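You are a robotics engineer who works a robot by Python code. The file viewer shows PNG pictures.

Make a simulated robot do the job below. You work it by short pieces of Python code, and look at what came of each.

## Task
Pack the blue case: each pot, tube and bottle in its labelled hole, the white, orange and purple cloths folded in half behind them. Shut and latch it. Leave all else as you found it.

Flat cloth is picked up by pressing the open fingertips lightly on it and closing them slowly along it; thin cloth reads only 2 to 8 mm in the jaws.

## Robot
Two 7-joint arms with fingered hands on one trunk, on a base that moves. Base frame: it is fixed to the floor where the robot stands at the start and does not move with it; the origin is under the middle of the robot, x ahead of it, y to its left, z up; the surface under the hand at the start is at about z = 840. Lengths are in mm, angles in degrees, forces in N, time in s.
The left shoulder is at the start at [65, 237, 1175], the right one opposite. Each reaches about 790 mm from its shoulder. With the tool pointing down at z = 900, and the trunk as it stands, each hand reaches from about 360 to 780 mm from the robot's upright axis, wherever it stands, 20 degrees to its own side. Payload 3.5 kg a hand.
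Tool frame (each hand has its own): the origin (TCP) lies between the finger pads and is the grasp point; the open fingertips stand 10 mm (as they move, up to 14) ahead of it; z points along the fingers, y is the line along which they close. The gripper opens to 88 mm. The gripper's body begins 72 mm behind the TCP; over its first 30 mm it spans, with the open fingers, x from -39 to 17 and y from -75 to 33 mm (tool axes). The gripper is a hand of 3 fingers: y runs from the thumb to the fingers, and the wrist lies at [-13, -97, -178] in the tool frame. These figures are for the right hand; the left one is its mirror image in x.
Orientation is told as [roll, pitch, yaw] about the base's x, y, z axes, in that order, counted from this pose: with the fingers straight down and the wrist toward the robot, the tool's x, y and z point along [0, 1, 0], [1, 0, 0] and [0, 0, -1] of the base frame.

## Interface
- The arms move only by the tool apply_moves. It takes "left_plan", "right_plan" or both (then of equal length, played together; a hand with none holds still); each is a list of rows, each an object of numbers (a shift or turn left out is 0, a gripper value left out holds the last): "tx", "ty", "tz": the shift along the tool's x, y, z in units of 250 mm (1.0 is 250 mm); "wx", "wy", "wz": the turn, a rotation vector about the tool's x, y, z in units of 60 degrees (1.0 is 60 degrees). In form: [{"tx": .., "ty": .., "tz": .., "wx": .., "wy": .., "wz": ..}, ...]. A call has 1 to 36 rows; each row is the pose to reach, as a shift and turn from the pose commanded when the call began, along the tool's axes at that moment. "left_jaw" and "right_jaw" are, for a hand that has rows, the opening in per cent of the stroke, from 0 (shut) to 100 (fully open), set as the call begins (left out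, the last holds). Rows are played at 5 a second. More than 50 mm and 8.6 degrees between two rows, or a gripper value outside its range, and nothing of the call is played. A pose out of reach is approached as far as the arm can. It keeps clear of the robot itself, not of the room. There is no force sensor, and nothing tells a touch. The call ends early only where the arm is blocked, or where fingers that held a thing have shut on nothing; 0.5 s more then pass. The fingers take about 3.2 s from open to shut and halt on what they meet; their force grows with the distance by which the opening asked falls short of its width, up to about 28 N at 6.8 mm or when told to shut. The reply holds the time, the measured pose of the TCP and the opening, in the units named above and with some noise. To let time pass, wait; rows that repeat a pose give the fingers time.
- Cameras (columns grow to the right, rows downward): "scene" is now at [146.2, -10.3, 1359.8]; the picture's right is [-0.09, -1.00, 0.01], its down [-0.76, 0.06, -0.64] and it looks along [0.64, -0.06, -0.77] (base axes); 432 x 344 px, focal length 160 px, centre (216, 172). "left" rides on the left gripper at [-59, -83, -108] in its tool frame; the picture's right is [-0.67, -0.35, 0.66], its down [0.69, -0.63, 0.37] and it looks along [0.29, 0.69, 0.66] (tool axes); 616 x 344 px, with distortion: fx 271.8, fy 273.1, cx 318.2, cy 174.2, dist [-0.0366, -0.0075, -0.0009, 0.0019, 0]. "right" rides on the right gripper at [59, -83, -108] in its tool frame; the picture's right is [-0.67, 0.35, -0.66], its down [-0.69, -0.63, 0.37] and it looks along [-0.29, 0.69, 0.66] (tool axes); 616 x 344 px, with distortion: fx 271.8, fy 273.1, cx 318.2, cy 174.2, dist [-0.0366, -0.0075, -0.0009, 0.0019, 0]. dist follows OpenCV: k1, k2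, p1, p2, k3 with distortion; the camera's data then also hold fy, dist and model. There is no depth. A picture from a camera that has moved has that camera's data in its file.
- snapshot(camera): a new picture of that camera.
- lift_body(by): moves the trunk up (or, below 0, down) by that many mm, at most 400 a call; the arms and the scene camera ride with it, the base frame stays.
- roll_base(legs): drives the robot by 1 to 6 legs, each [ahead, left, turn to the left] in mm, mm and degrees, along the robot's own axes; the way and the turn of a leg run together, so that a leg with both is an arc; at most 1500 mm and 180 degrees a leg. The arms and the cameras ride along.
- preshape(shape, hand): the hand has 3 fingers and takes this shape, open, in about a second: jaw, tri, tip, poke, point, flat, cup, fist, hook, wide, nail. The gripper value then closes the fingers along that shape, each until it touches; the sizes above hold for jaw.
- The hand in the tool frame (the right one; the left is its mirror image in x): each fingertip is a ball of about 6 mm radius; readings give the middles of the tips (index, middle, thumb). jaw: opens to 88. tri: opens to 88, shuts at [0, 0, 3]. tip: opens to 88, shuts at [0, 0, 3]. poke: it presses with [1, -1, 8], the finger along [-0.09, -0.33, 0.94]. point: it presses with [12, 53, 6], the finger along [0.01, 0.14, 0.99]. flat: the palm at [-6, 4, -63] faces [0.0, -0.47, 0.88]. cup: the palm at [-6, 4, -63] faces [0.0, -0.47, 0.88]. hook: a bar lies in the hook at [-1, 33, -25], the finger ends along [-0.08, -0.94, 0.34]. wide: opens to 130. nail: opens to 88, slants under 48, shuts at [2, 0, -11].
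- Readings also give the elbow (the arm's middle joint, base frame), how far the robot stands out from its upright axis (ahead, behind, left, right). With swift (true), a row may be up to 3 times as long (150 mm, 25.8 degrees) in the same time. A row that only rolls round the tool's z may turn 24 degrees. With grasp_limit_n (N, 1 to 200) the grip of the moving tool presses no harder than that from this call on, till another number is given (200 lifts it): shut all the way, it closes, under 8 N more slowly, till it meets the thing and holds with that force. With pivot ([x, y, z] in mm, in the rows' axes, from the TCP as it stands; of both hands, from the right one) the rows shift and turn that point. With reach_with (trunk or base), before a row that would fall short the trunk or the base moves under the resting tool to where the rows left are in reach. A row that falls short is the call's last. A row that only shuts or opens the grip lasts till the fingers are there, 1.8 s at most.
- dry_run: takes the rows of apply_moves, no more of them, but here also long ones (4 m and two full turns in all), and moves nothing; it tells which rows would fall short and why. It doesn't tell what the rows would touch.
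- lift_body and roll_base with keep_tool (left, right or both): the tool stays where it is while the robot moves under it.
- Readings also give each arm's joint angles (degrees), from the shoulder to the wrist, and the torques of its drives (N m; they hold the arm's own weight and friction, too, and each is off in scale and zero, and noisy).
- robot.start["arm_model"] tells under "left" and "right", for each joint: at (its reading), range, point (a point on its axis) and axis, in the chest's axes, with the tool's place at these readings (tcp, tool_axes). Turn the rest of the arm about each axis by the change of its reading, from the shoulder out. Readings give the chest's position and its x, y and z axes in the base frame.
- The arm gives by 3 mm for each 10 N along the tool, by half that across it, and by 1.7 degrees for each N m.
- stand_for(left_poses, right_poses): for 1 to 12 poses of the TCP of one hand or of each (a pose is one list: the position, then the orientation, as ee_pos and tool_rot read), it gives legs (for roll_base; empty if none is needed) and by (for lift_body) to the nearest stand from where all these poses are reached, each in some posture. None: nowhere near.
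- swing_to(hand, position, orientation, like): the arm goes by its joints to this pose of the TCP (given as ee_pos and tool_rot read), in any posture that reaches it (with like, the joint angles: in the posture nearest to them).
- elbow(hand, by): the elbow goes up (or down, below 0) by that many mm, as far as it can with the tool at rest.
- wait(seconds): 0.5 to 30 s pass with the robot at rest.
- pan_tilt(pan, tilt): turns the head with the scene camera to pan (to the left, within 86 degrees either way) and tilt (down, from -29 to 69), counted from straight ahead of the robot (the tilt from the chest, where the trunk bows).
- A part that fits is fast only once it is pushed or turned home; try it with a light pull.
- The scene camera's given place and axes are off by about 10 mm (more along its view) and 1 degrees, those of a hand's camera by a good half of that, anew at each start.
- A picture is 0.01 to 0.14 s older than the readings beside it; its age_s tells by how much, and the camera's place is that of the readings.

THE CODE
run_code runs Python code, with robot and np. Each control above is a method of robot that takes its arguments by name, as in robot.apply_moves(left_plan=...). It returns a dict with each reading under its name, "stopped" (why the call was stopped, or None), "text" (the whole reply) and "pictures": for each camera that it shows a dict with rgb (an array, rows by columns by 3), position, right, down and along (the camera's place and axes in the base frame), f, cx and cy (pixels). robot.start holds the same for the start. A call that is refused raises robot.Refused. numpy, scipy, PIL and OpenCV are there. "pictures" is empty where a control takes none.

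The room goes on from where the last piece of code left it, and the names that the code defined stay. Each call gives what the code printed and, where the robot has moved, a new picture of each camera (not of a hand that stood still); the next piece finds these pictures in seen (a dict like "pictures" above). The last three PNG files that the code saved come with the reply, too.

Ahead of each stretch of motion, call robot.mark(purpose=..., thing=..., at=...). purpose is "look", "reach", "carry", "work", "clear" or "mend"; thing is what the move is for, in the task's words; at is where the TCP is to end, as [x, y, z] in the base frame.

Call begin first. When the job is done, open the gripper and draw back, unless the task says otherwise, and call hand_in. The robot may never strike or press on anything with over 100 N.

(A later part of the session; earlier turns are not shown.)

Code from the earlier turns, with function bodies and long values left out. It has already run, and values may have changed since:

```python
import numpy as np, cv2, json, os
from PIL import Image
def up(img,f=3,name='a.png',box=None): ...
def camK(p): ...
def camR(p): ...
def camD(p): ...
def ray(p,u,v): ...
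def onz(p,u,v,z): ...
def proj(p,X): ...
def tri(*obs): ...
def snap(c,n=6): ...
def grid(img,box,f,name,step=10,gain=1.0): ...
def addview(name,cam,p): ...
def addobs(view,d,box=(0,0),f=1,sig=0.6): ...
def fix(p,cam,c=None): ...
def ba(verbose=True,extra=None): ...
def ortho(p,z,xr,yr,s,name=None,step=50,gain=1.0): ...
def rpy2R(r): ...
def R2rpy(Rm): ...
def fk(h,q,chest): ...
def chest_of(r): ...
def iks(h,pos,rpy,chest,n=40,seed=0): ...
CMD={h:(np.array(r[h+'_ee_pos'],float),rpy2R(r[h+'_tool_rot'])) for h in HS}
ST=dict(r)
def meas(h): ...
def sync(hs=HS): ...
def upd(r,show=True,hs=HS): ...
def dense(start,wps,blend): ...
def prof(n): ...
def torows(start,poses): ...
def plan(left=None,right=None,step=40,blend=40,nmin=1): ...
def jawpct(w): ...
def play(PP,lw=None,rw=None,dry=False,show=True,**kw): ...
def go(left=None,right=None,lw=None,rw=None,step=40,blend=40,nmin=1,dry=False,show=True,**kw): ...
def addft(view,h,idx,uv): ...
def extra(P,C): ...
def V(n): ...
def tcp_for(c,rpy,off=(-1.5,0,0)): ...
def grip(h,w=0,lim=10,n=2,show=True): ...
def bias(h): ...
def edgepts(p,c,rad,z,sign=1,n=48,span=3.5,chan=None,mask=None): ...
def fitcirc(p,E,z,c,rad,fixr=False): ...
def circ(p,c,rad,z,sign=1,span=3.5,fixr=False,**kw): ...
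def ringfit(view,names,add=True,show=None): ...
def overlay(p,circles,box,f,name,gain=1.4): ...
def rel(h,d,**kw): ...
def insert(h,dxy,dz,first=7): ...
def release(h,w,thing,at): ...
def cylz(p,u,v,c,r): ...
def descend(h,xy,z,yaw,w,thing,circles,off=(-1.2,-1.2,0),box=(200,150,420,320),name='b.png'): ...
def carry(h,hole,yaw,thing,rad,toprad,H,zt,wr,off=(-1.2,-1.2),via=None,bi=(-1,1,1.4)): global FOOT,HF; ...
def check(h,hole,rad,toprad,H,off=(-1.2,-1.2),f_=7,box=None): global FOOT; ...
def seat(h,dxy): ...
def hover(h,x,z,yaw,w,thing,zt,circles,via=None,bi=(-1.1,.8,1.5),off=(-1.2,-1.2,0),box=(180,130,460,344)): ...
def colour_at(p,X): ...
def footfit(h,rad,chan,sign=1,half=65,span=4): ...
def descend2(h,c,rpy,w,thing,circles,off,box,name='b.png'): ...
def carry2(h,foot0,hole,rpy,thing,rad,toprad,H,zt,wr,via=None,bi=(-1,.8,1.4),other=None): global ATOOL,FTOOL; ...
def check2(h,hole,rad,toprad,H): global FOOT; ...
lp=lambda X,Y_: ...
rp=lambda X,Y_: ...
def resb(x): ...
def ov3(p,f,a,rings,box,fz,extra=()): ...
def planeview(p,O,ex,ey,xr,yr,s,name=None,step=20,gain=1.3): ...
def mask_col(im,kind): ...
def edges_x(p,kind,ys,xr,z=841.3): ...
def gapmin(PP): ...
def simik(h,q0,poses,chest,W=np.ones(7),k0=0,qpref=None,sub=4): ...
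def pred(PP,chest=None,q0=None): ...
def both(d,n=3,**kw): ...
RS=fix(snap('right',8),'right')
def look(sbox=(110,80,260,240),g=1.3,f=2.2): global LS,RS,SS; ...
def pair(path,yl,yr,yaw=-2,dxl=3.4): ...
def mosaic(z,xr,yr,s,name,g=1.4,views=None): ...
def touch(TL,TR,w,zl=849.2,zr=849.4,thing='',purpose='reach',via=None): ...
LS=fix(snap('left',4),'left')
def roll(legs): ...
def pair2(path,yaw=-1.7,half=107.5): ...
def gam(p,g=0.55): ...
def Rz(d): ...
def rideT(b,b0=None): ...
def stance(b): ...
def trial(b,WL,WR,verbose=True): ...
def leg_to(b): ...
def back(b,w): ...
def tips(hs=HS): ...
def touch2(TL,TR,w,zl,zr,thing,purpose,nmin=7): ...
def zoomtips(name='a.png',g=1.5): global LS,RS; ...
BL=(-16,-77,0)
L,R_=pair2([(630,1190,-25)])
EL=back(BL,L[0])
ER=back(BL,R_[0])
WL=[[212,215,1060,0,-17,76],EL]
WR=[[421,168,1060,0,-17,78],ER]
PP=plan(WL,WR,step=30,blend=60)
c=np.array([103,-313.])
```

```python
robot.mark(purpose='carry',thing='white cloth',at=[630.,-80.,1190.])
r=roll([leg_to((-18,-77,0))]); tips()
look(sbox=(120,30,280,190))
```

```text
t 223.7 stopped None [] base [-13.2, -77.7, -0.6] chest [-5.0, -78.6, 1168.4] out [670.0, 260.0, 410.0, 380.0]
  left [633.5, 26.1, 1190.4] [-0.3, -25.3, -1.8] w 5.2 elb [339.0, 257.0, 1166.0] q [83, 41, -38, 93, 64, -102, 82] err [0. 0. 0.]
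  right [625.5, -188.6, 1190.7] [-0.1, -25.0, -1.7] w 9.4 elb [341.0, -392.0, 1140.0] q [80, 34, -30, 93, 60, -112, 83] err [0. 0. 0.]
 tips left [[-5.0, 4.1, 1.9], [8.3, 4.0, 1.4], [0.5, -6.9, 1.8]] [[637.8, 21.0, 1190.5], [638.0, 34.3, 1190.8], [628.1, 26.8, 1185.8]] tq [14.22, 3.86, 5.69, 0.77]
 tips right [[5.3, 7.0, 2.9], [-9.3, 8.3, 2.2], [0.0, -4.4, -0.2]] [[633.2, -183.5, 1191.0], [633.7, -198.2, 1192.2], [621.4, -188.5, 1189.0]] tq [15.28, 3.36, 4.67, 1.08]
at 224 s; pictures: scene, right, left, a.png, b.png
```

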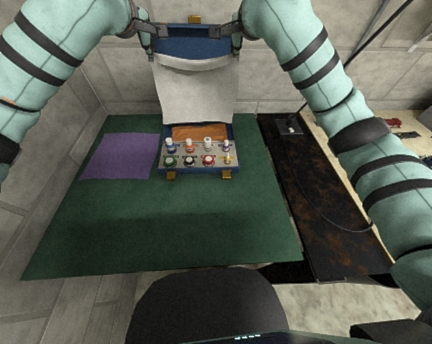

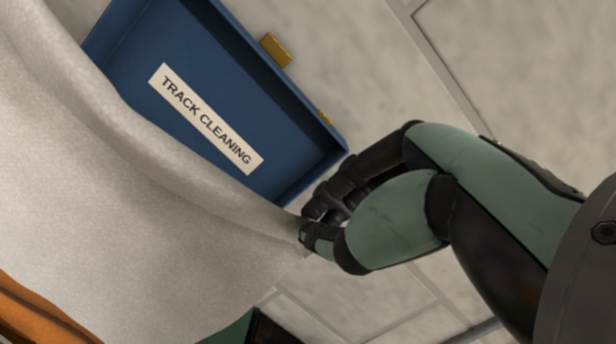

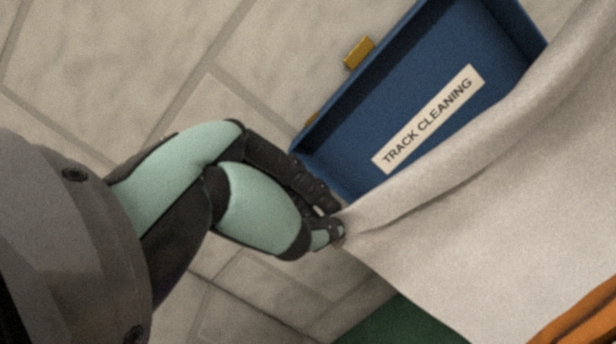

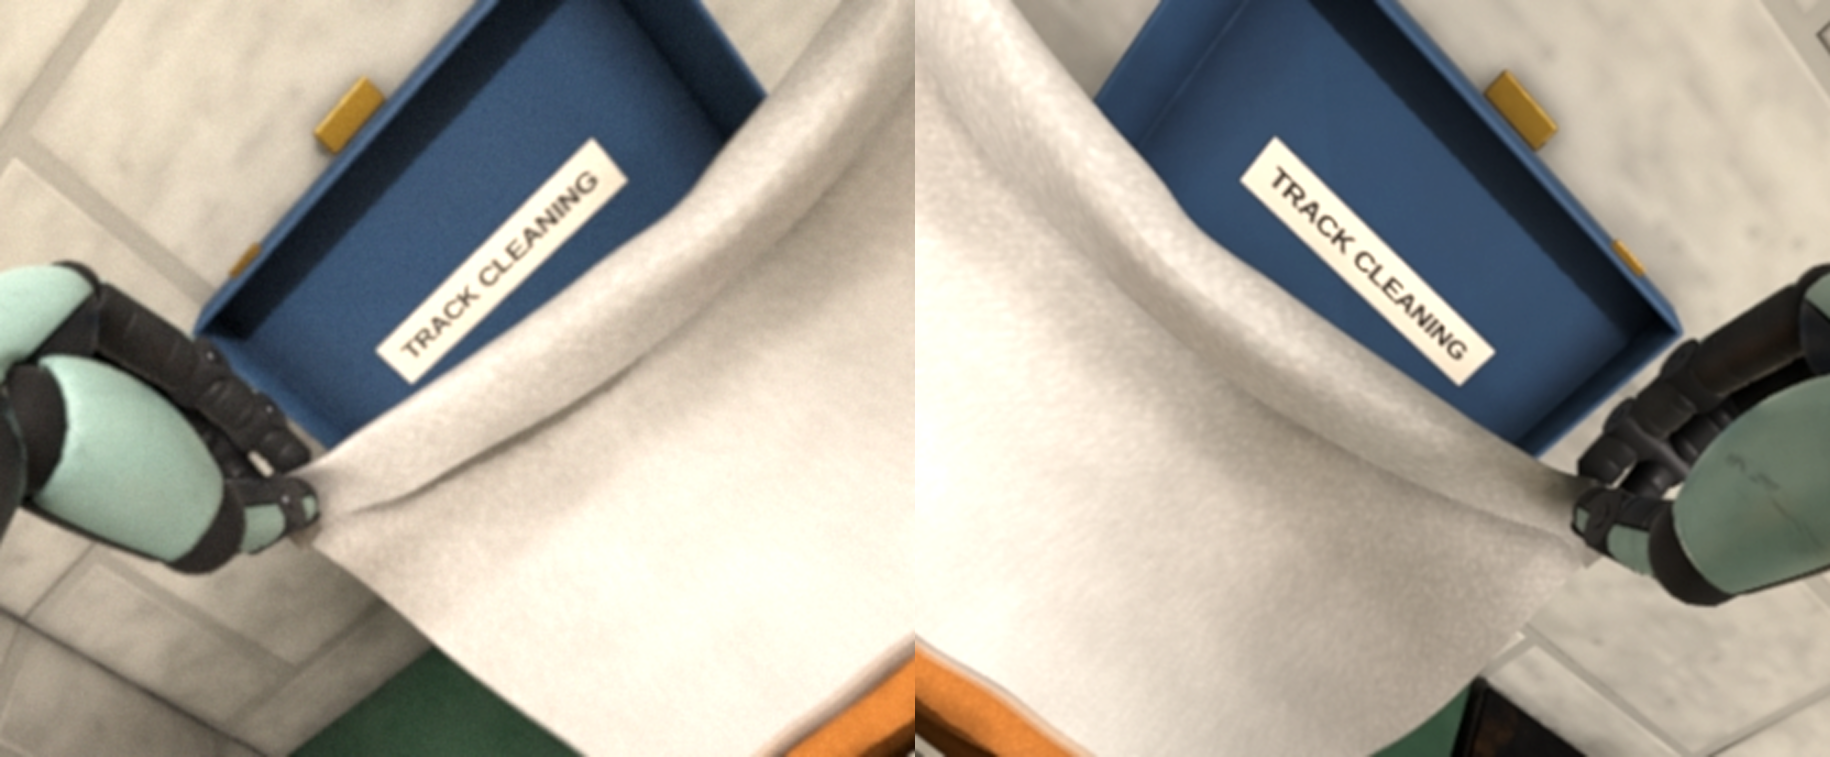

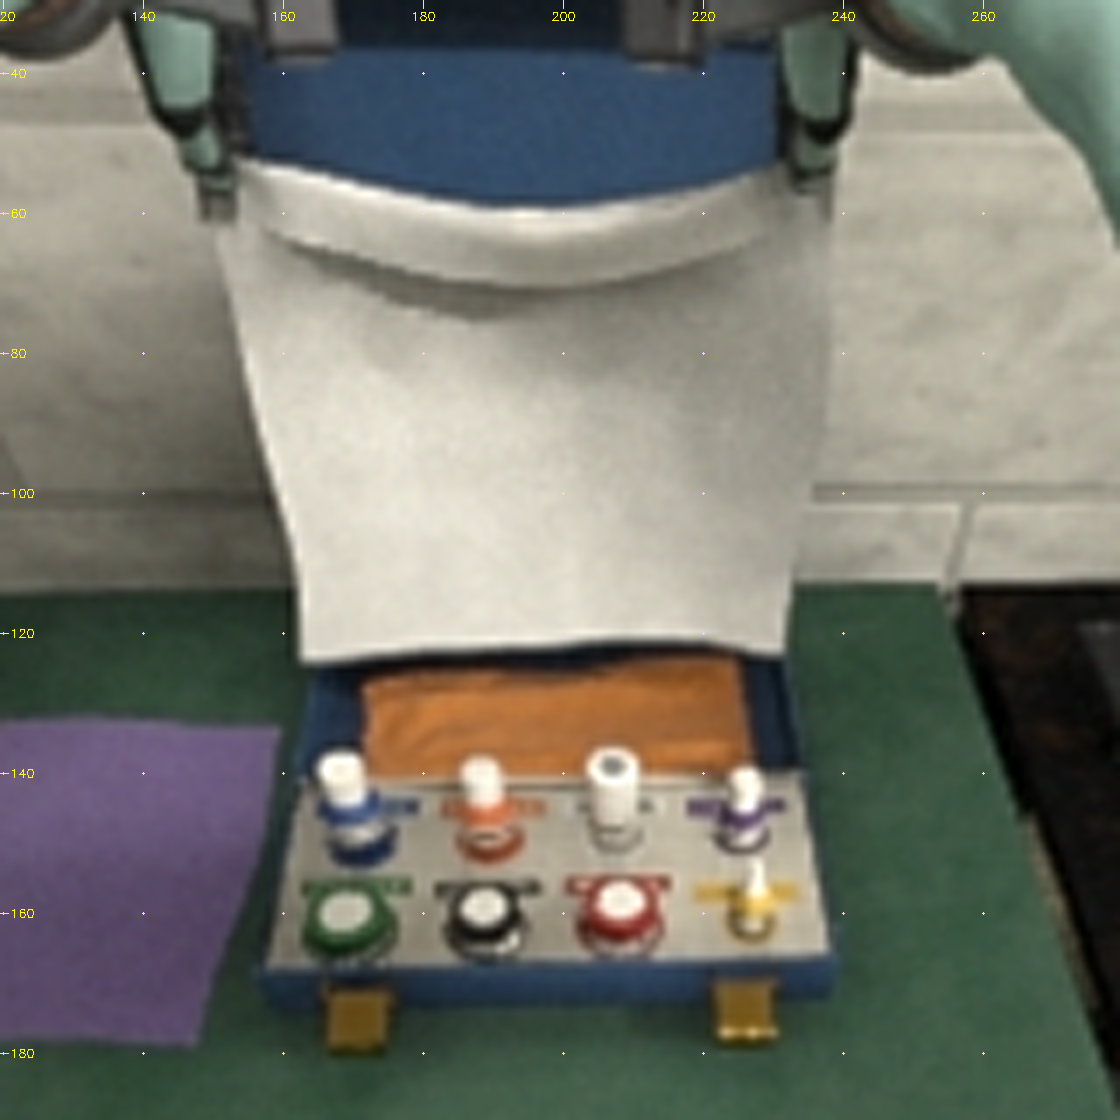

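```python
LIDV=(LS,RS,SS)
def onx(p,u,v,x):
    d=ray(p,u,v); d=d[1] if isinstance(d,tuple) else d; o=np.array(p['position']); return o+d*(x-o[0])/d[0]
for x in (620,630,640,650): print(x,[onx(SS,u,v,x).round().tolist() for u,v in((162.8,124),(197,122.3),(214,121),(231.3,123))])
for z in (950,958,966): mosaic(z,(580,700),(-240,80),2,'t%d.png'%z,g=1.1)
Image.fromarray(np.vstack([np.array(Image.open('t%d.png'%z)) for z in (950,958,966)])).save('c.png')
for z in (950,958,966): os.remove('t%d.png'%z)
```

```text
620 [[620.0, 44.0, 977.0], [620.0, -77.0, 980.0], [620.0, -138.0, 983.0], [620.0, -203.0, 971.0]]
630 [[630.0, 47.0, 970.0], [630.0, -77.0, 972.0], [630.0, -139.0, 975.0], [630.0, -205.0, 964.0]]
640 [[640.0, 49.0, 962.0], [640.0, -77.0, 965.0], [640.0, -140.0, 968.0], [640.0, -208.0, 956.0]]
650 [[650.0, 52.0, 955.0], [650.0, -76.0, 957.0], [650.0, -142.0, 960.0], [650.0, -210.0, 948.0]]
at 224 s; pictures: c.png
```

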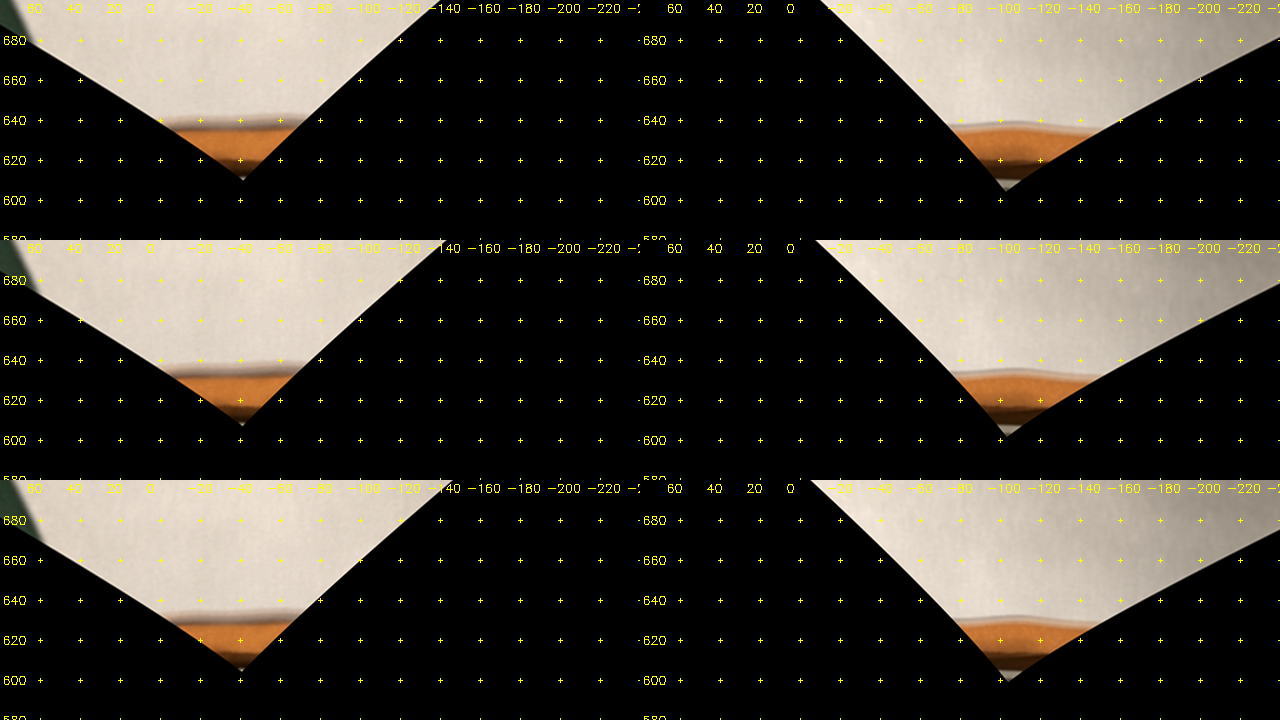

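```python
L,R_=pair2([(645,1160,-25),(646,1092,-25)])
robot.mark(purpose='carry',thing='white cloth',at=[646.,-80.,1092.])
go(left=L,right=R_,step=22,blend=25)
look(sbox=(140,70,260,170))
for z in (862,872): mosaic(z,(600,700),(-240,80),2.5,'t%d.png'%z,g=1.2)
Image.fromarray(np.vstack([np.array(Image.open('t%d.png'%z)) for z in (862,872)])).save('c.png')
for z in (862,872): os.remove('t%d.png'%z)
```

```text
t 226.1 stopped None ["left joints allow a turn about the tool's z of: [120.0, -100.0]", "right joints allow a turn about the tool's z of: [100.0, -130.0]"] base [-13.2, -77.7, -0.6] chest [-3.9, -78.5, 1168.3] out [690.0, 260.0, 420.0, 400.0]
  left [650.6, 26.9, 1091.4] [-0.2, -25.1, -1.8] w 5.2 elb [328.0, 264.0, 1110.0] q [73, 39, -42, 93, 51, -90, 81] err [ 1.4 -0.2 -0.6]
  right [643.5, -187.4, 1091.3] [-0.1, -24.9, -1.7] w 9.4 elb [325.0, -402.0, 1085.0] q [70, 33, -35, 94, 47, -99, 81] err [ 0.7  0.5 -0.7]
at 227 s; pictures: scene, right, left, a.png, b.png, c.png
```

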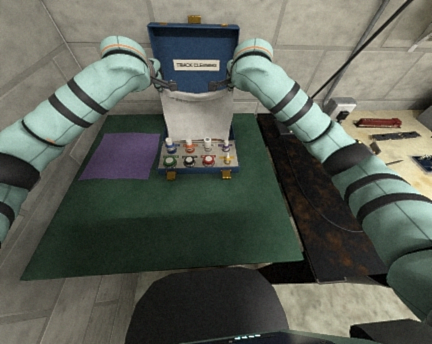

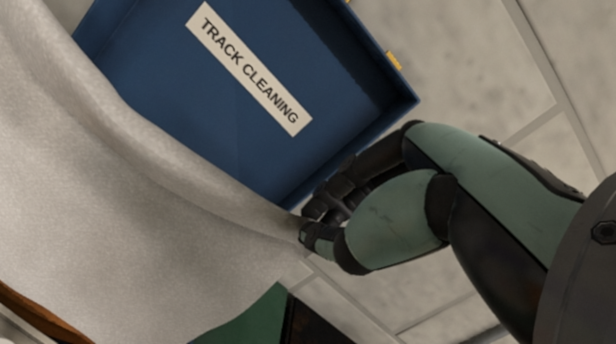

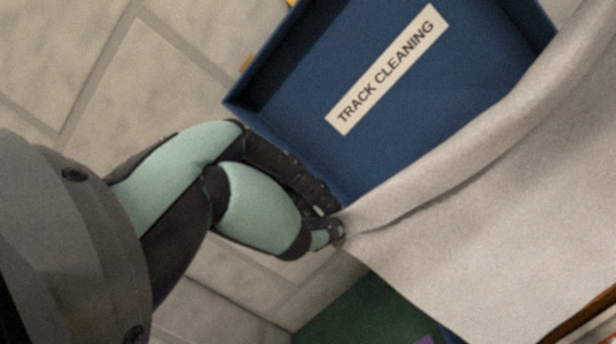

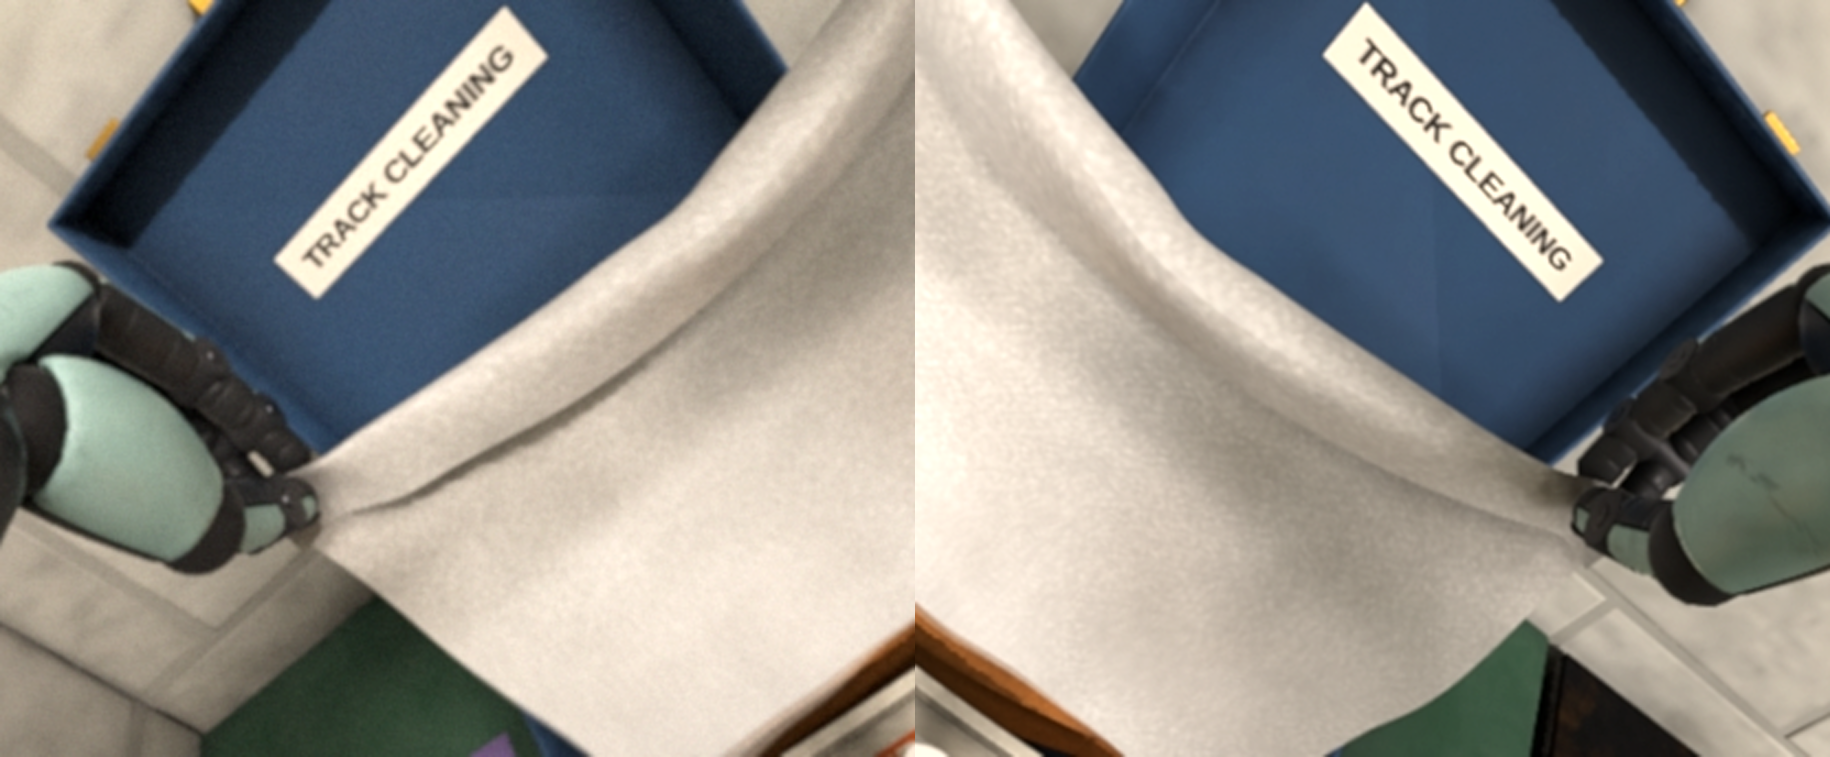

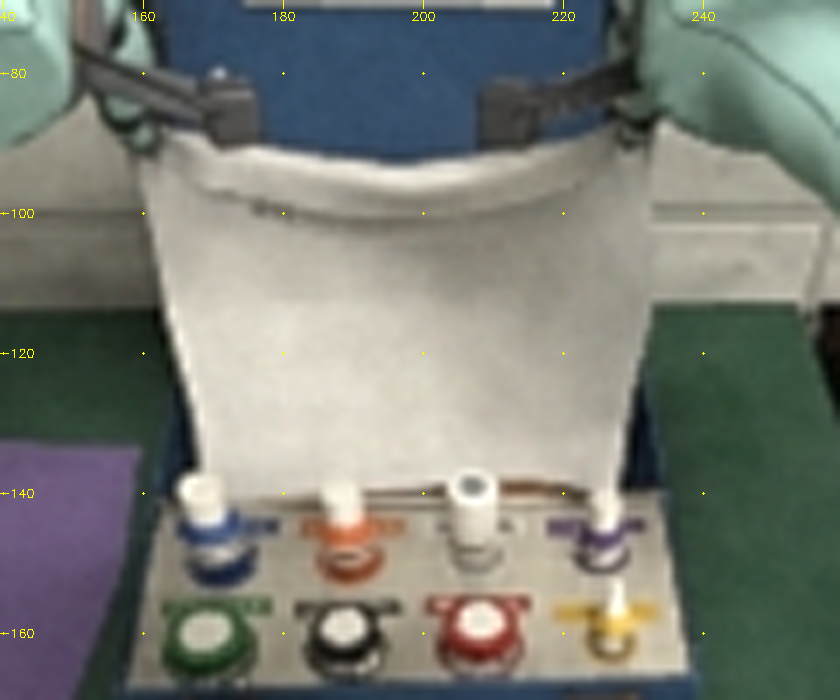

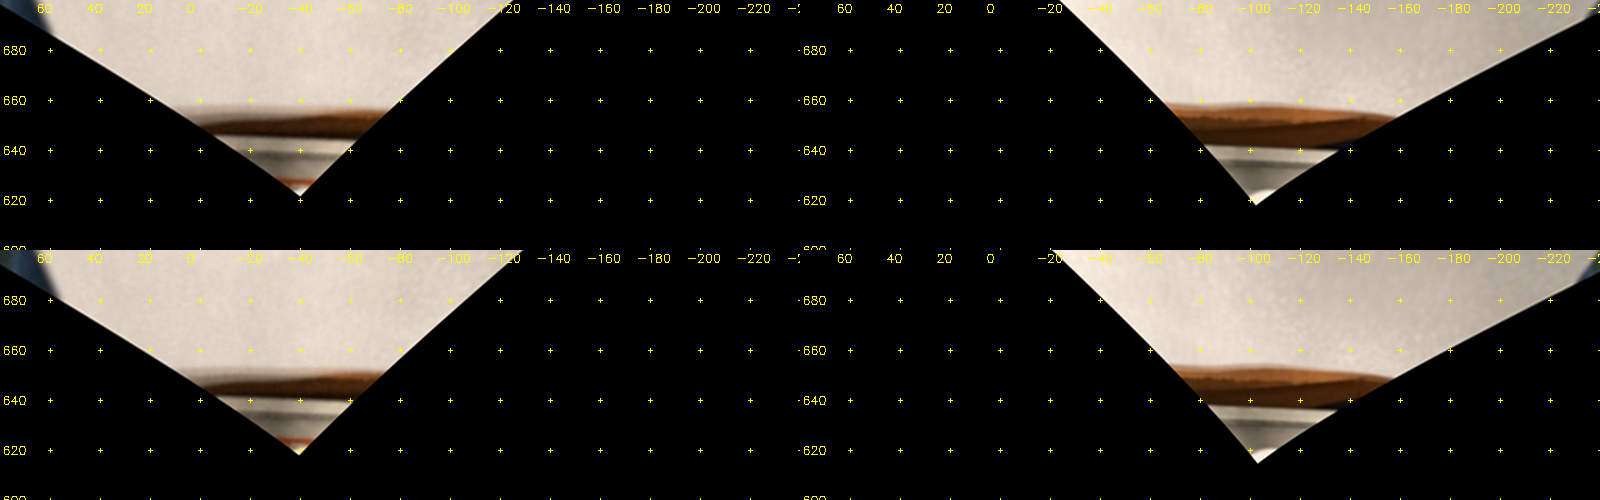

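```python
L,R_=pair2([(645,1076,-25),(659,1060,-25),(776,953,-27)])
PP=plan(L,R_,step=13,blend=12); pred(PP); play(PP,dry=True)
robot.mark(purpose='work',thing='white cloth',at=[776.,-84.,953.])
play(PP); tips()
look(sbox=(140,70,260,170)); mosaic(855,(620,810),(-250,90),2.5,'c.png',g=1.15)
```

```text
pred left elbow ymax 266 ymin 156 zmin 1089 end [ 347.  156. 1099.] [ 79.  19. -54.  35.  30. -40.  64.] maxerr 0.0
 pred right elbow ymax -317 ymin -404 zmin 1073 end [ 342. -317. 1090.] [ 77.  19. -49.  39.  25. -45.  68.] maxerr 0.0
['every row is in reach']
t 232.0 stopped None ["left joints allow a turn about the tool's z of: [10.0, -20.0]", "right joints allow a turn about the tool's z of: [20.0, -20.0]"] base [-13.2, -77.7, -0.6] chest [-3.5, -78.7, 1168.6] out [820.0, 260.0, 310.0, 310.0]
  left [780.1, 23.2, 952.0] [0.2, -26.8, -1.6] w 5.2 elb [346.0, 152.0, 1100.0] q [79, 18, -53, 35, 29, -40, 63] err [ 0.9 -0.  -1. ]
  right [773.4, -191.8, 952.1] [0.1, -27.1, -1.9] w 9.4 elb [340.0, -318.0, 1089.0] q [76, 18, -48, 39, 24, -45, 67] err [ 0.6 -0.  -0.9]
 tips left [[-5.0, 4.1, 1.9], [8.3, 4.0, 1.4], [0.5, -6.9, 1.8]] [[784.5, 18.1, 952.1], [784.5, 31.4, 952.6], [774.8, 23.9, 947.3]] tq [16.96, 4.65, 3.96, 1.63]
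 tips right [[5.3, 7.0, 2.9], [-9.3, 8.3, 2.2], [0.0, -4.4, -0.2]] [[781.1, -186.7, 952.7], [781.5, -201.4, 953.9], [769.4, -191.7, 950.3]] tq [17.63, 3.93, 3.4, 2.34]
at 232 s; pictures: scene, right, left, a.png, b.png, c.png
```

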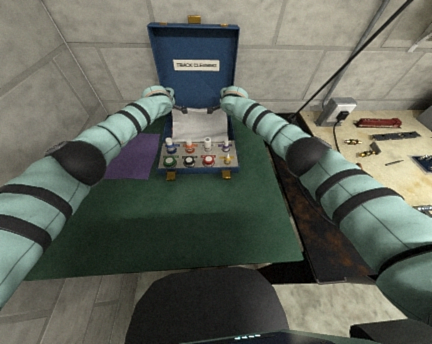

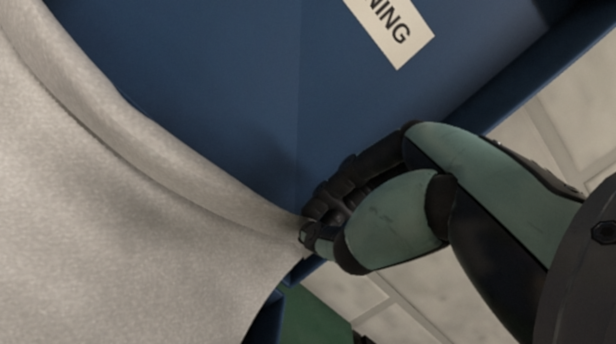

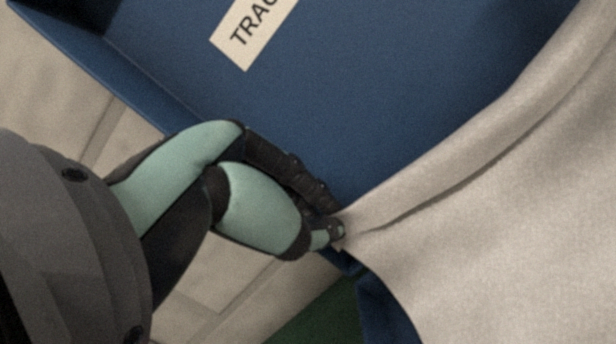

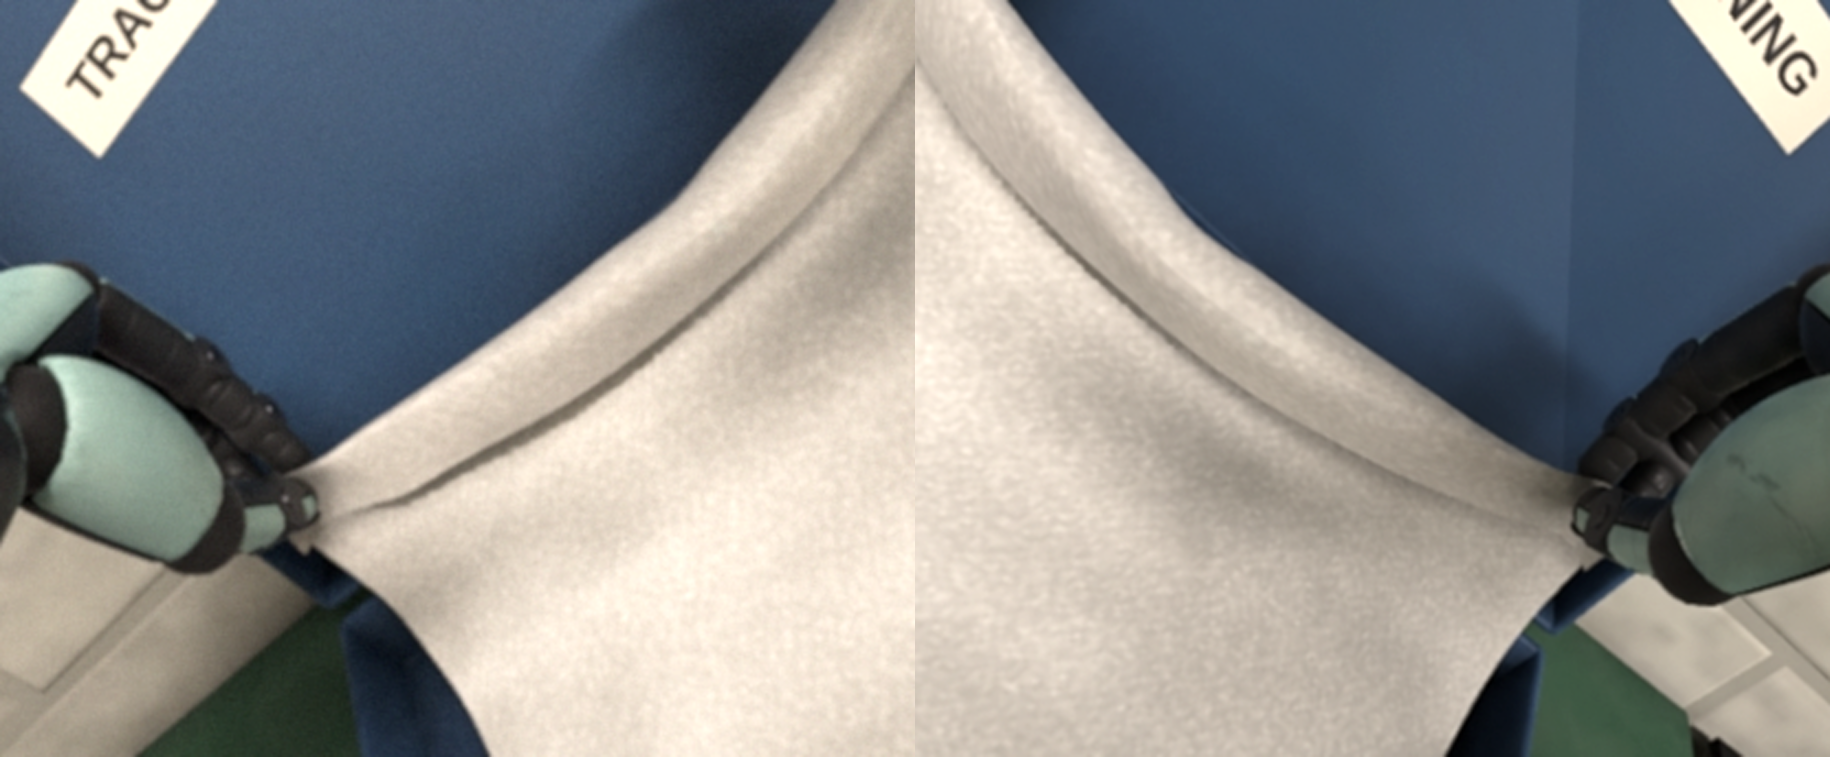

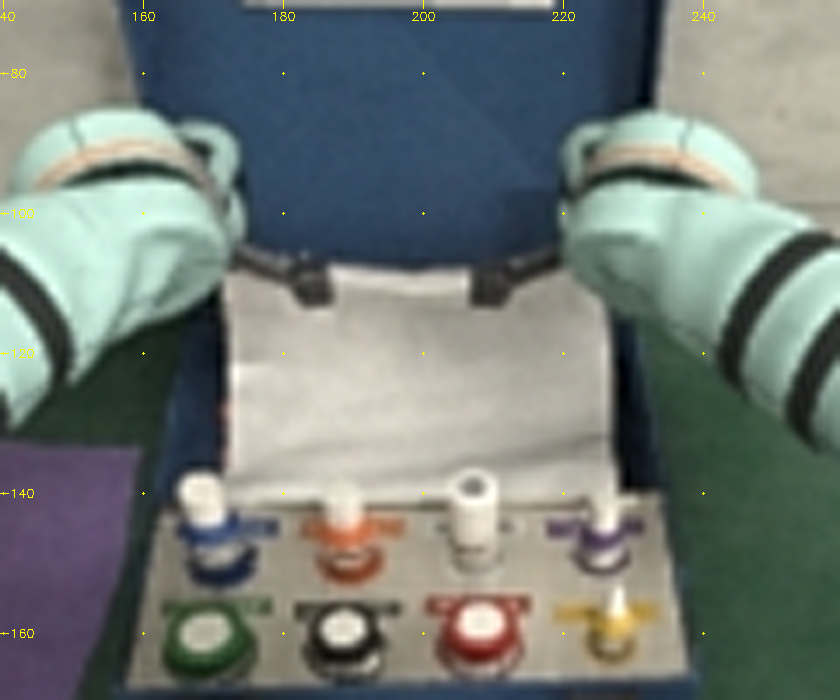

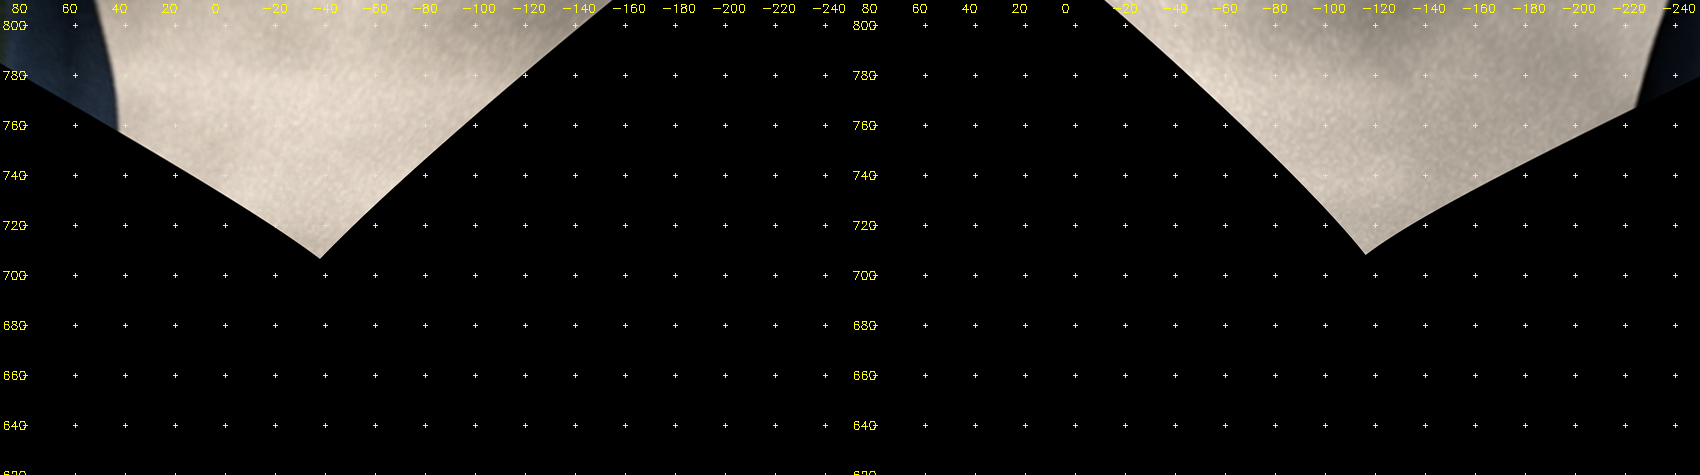

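```python
L,R_=pair2([(735,938,-14),(696,897,-2)])
robot.mark(purpose='work',thing='white cloth',at=[696.,-82.,897.])
go(left=L,right=R_,step=13,blend=20); tips()
look(sbox=(140,90,260,170)); mosaic(855,(620,810),(-250,90),2.5,'c.png',g=1.15)
```

```text
t 235.7 stopped None ["left joints allow a turn about the tool's z of: [40.0, -30.0]", "right joints allow a turn about the tool's z of: [40.0, -40.0]"] base [-13.2, -77.7, -0.6] chest [-3.5, -78.6, 1168.5] out [750.0, 260.0, 330.0, 330.0]
  left [700.6, 25.5, 896.4] [0.1, -1.9, -1.9] w 5.2 elb [341.0, 177.0, 1085.0] q [75, 22, -49, 47, 57, -68, 57] err [ 1.4 -0.1 -0.6]
  right [692.9, -189.0, 896.0] [0.0, -1.9, -1.7] w 9.2 elb [333.0, -337.0, 1071.0] q [72, 21, -43, 50, 52, -74, 61] err [ 0.1  0.4 -1. ]
 tips left [[-5.0, 4.1, 1.9], [8.3, 4.0, 1.4], [0.5, -6.9, 1.8]] [[704.6, 20.4, 894.6], [704.9, 33.7, 895.1], [693.8, 26.2, 894.4]] tq [16.51, 3.69, 4.66, 1.97]
 tips right [[5.3, 7.0, 2.9], [-9.3, 8.3, 2.2], [0.0, -4.4, -0.2]] [[700.1, -183.9, 893.3], [701.0, -198.5, 894.1], [688.5, -188.9, 896.1]] tq [16.93, 3.52, 3.92, 2.89]
at 236 s; pictures: scene, right, left, a.png, b.png, c.png
```

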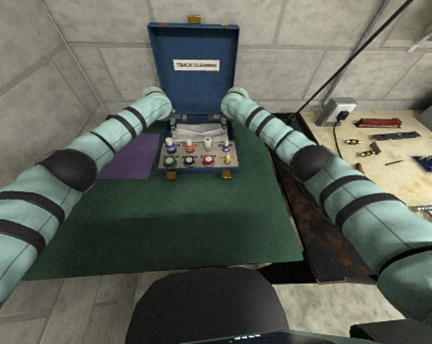

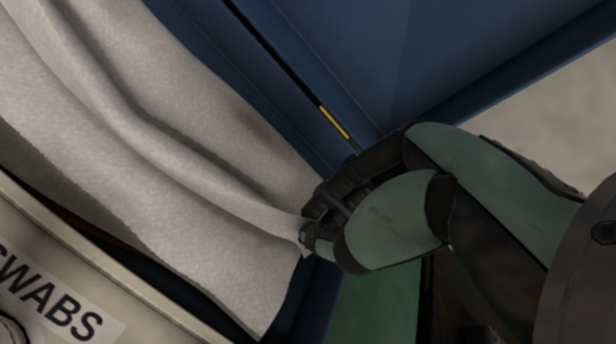

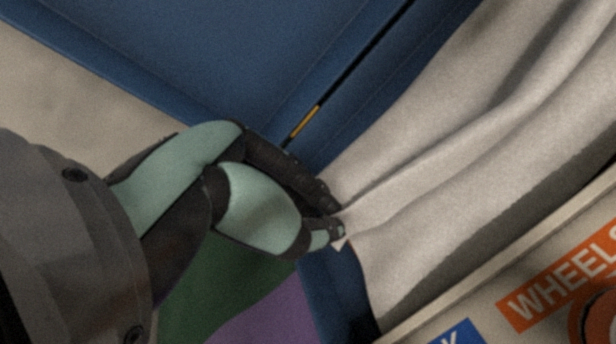

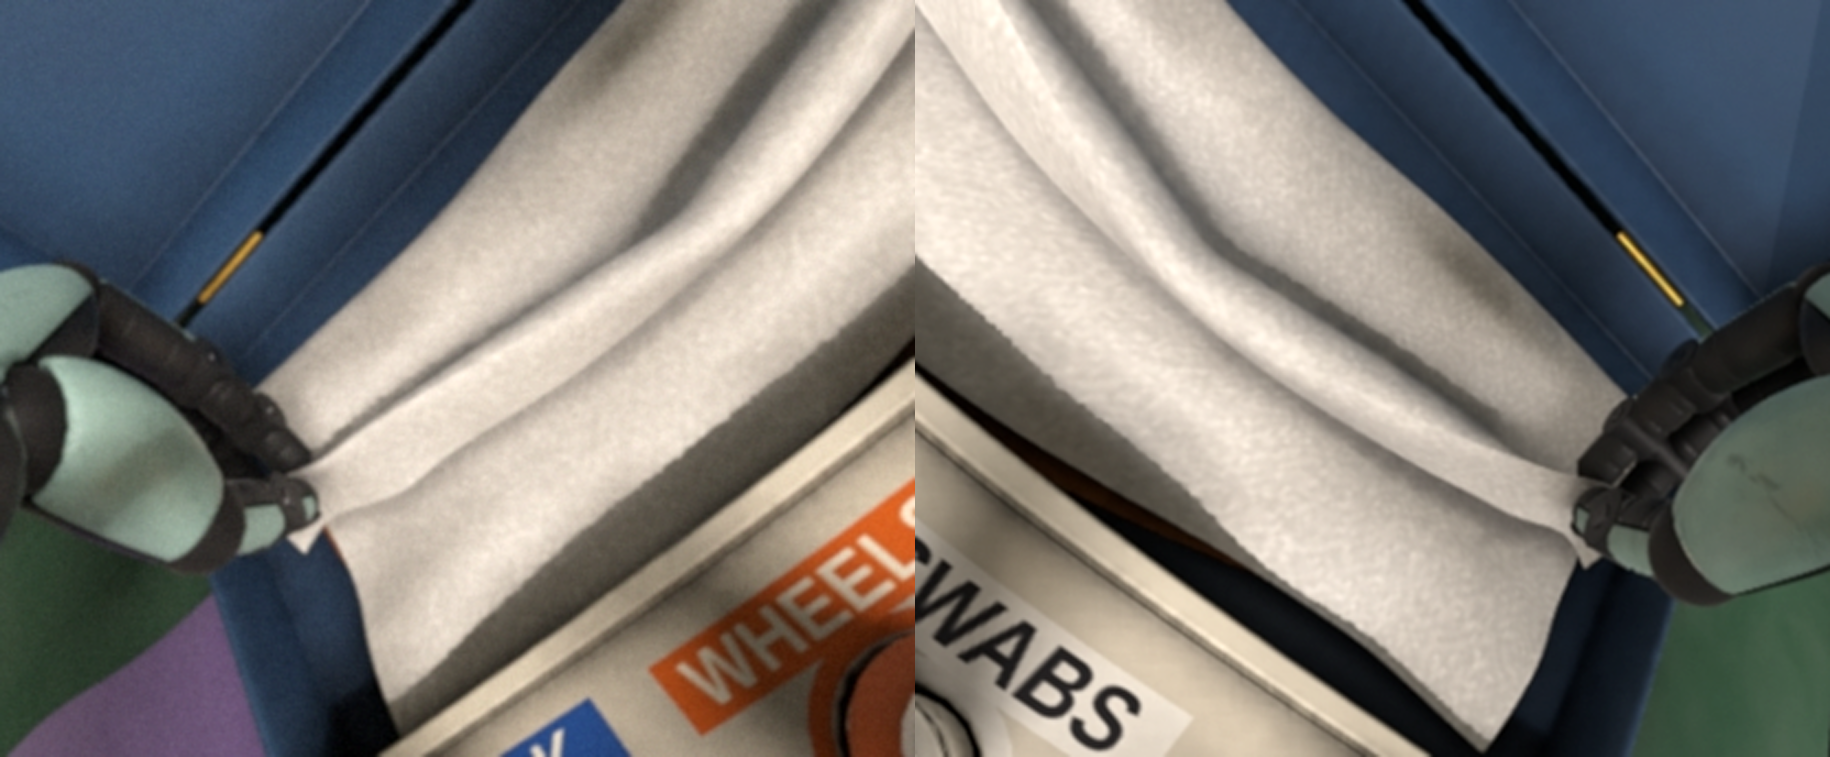

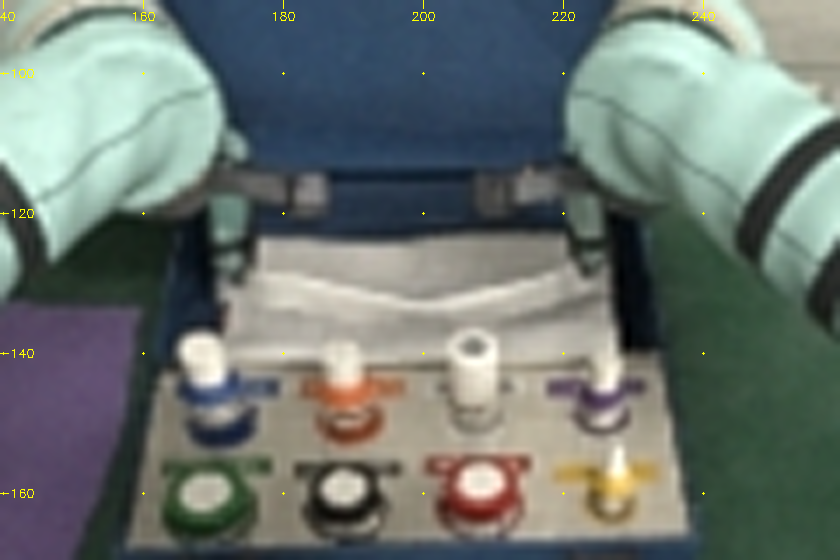

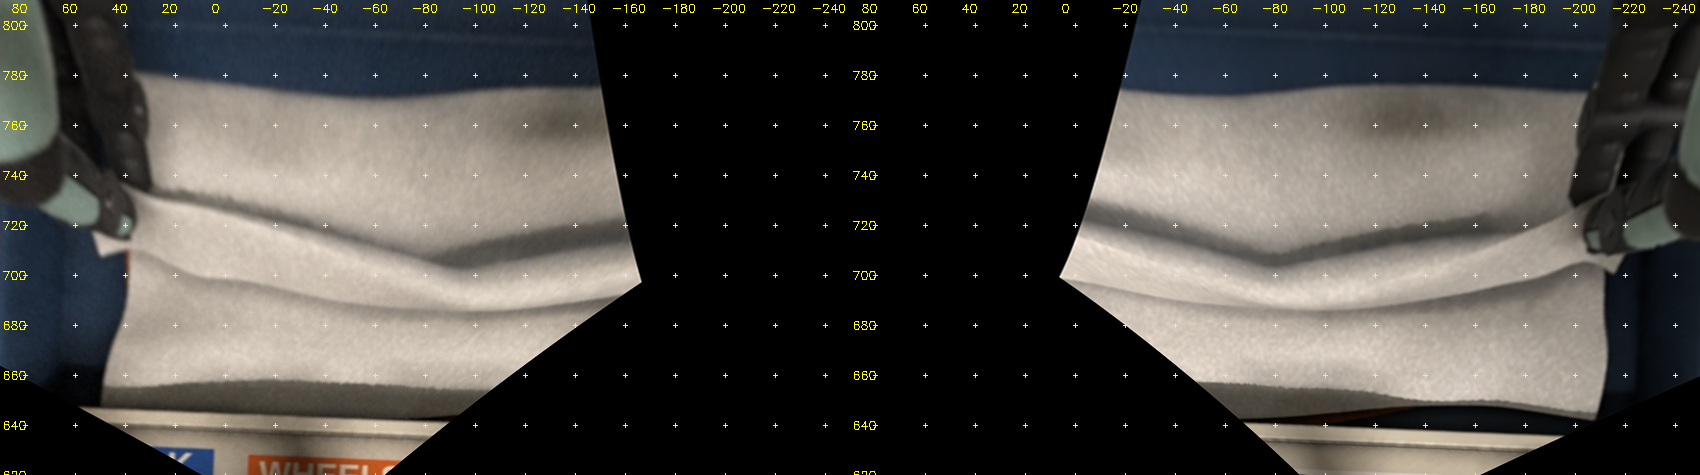

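```python
L,R_=pair2([(672,889,-2),(664,880,-2),(666,869,-2)],half=109.5)
robot.mark(purpose='work',thing='white cloth',at=[666.,-81.,869.])
go(left=L,right=R_,step=11,blend=8); tips()
look(sbox=(140,90,260,170)); mosaic(858,(620,810),(-250,90),2.5,'c.png',g=1.15)
```

```text
t 238.1 stopped None ["left joints allow a turn about the tool's z of: [60.0, -50.0]", "right joints allow a turn about the tool's z of: [50.0, -60.0]"] base [-13.2, -77.7, -0.6] chest [-4.0, -78.7, 1168.5] out [720.0, 260.0, 360.0, 360.0]
  left [669.5, 28.6, 869.3] [0.1, -2.0, -1.9] w 5.2 elb [326.0, 207.0, 1057.0] q [68, 26, -50, 59, 54, -72, 64] err [0.3 0.1 0.3]
  right [663.9, -189.9, 869.1] [0.1, -1.9, -1.7] w 9.2 elb [318.0, -359.0, 1042.0] q [65, 23, -44, 61, 49, -77, 67] err [1.1 0.6 0.1]
 tips left [[-5.0, 4.1, 1.9], [8.3, 4.0, 1.4], [0.5, -6.9, 1.8]] [[673.5, 23.5, 867.5], [673.8, 36.8, 868.1], [662.7, 29.3, 867.3]] tq [14.91, 3.94, 4.84, 1.72]
 tips right [[5.3, 7.0, 2.9], [-9.3, 8.3, 2.2], [0.0, -4.4, -0.2]] [[671.1, -184.8, 866.4], [672.0, -199.4, 867.2], [659.5, -189.8, 869.2]] tq [16.02, 3.11, 4.35, 2.81]
at 238 s; pictures: scene, right, left, a.png, b.png, c.png
```

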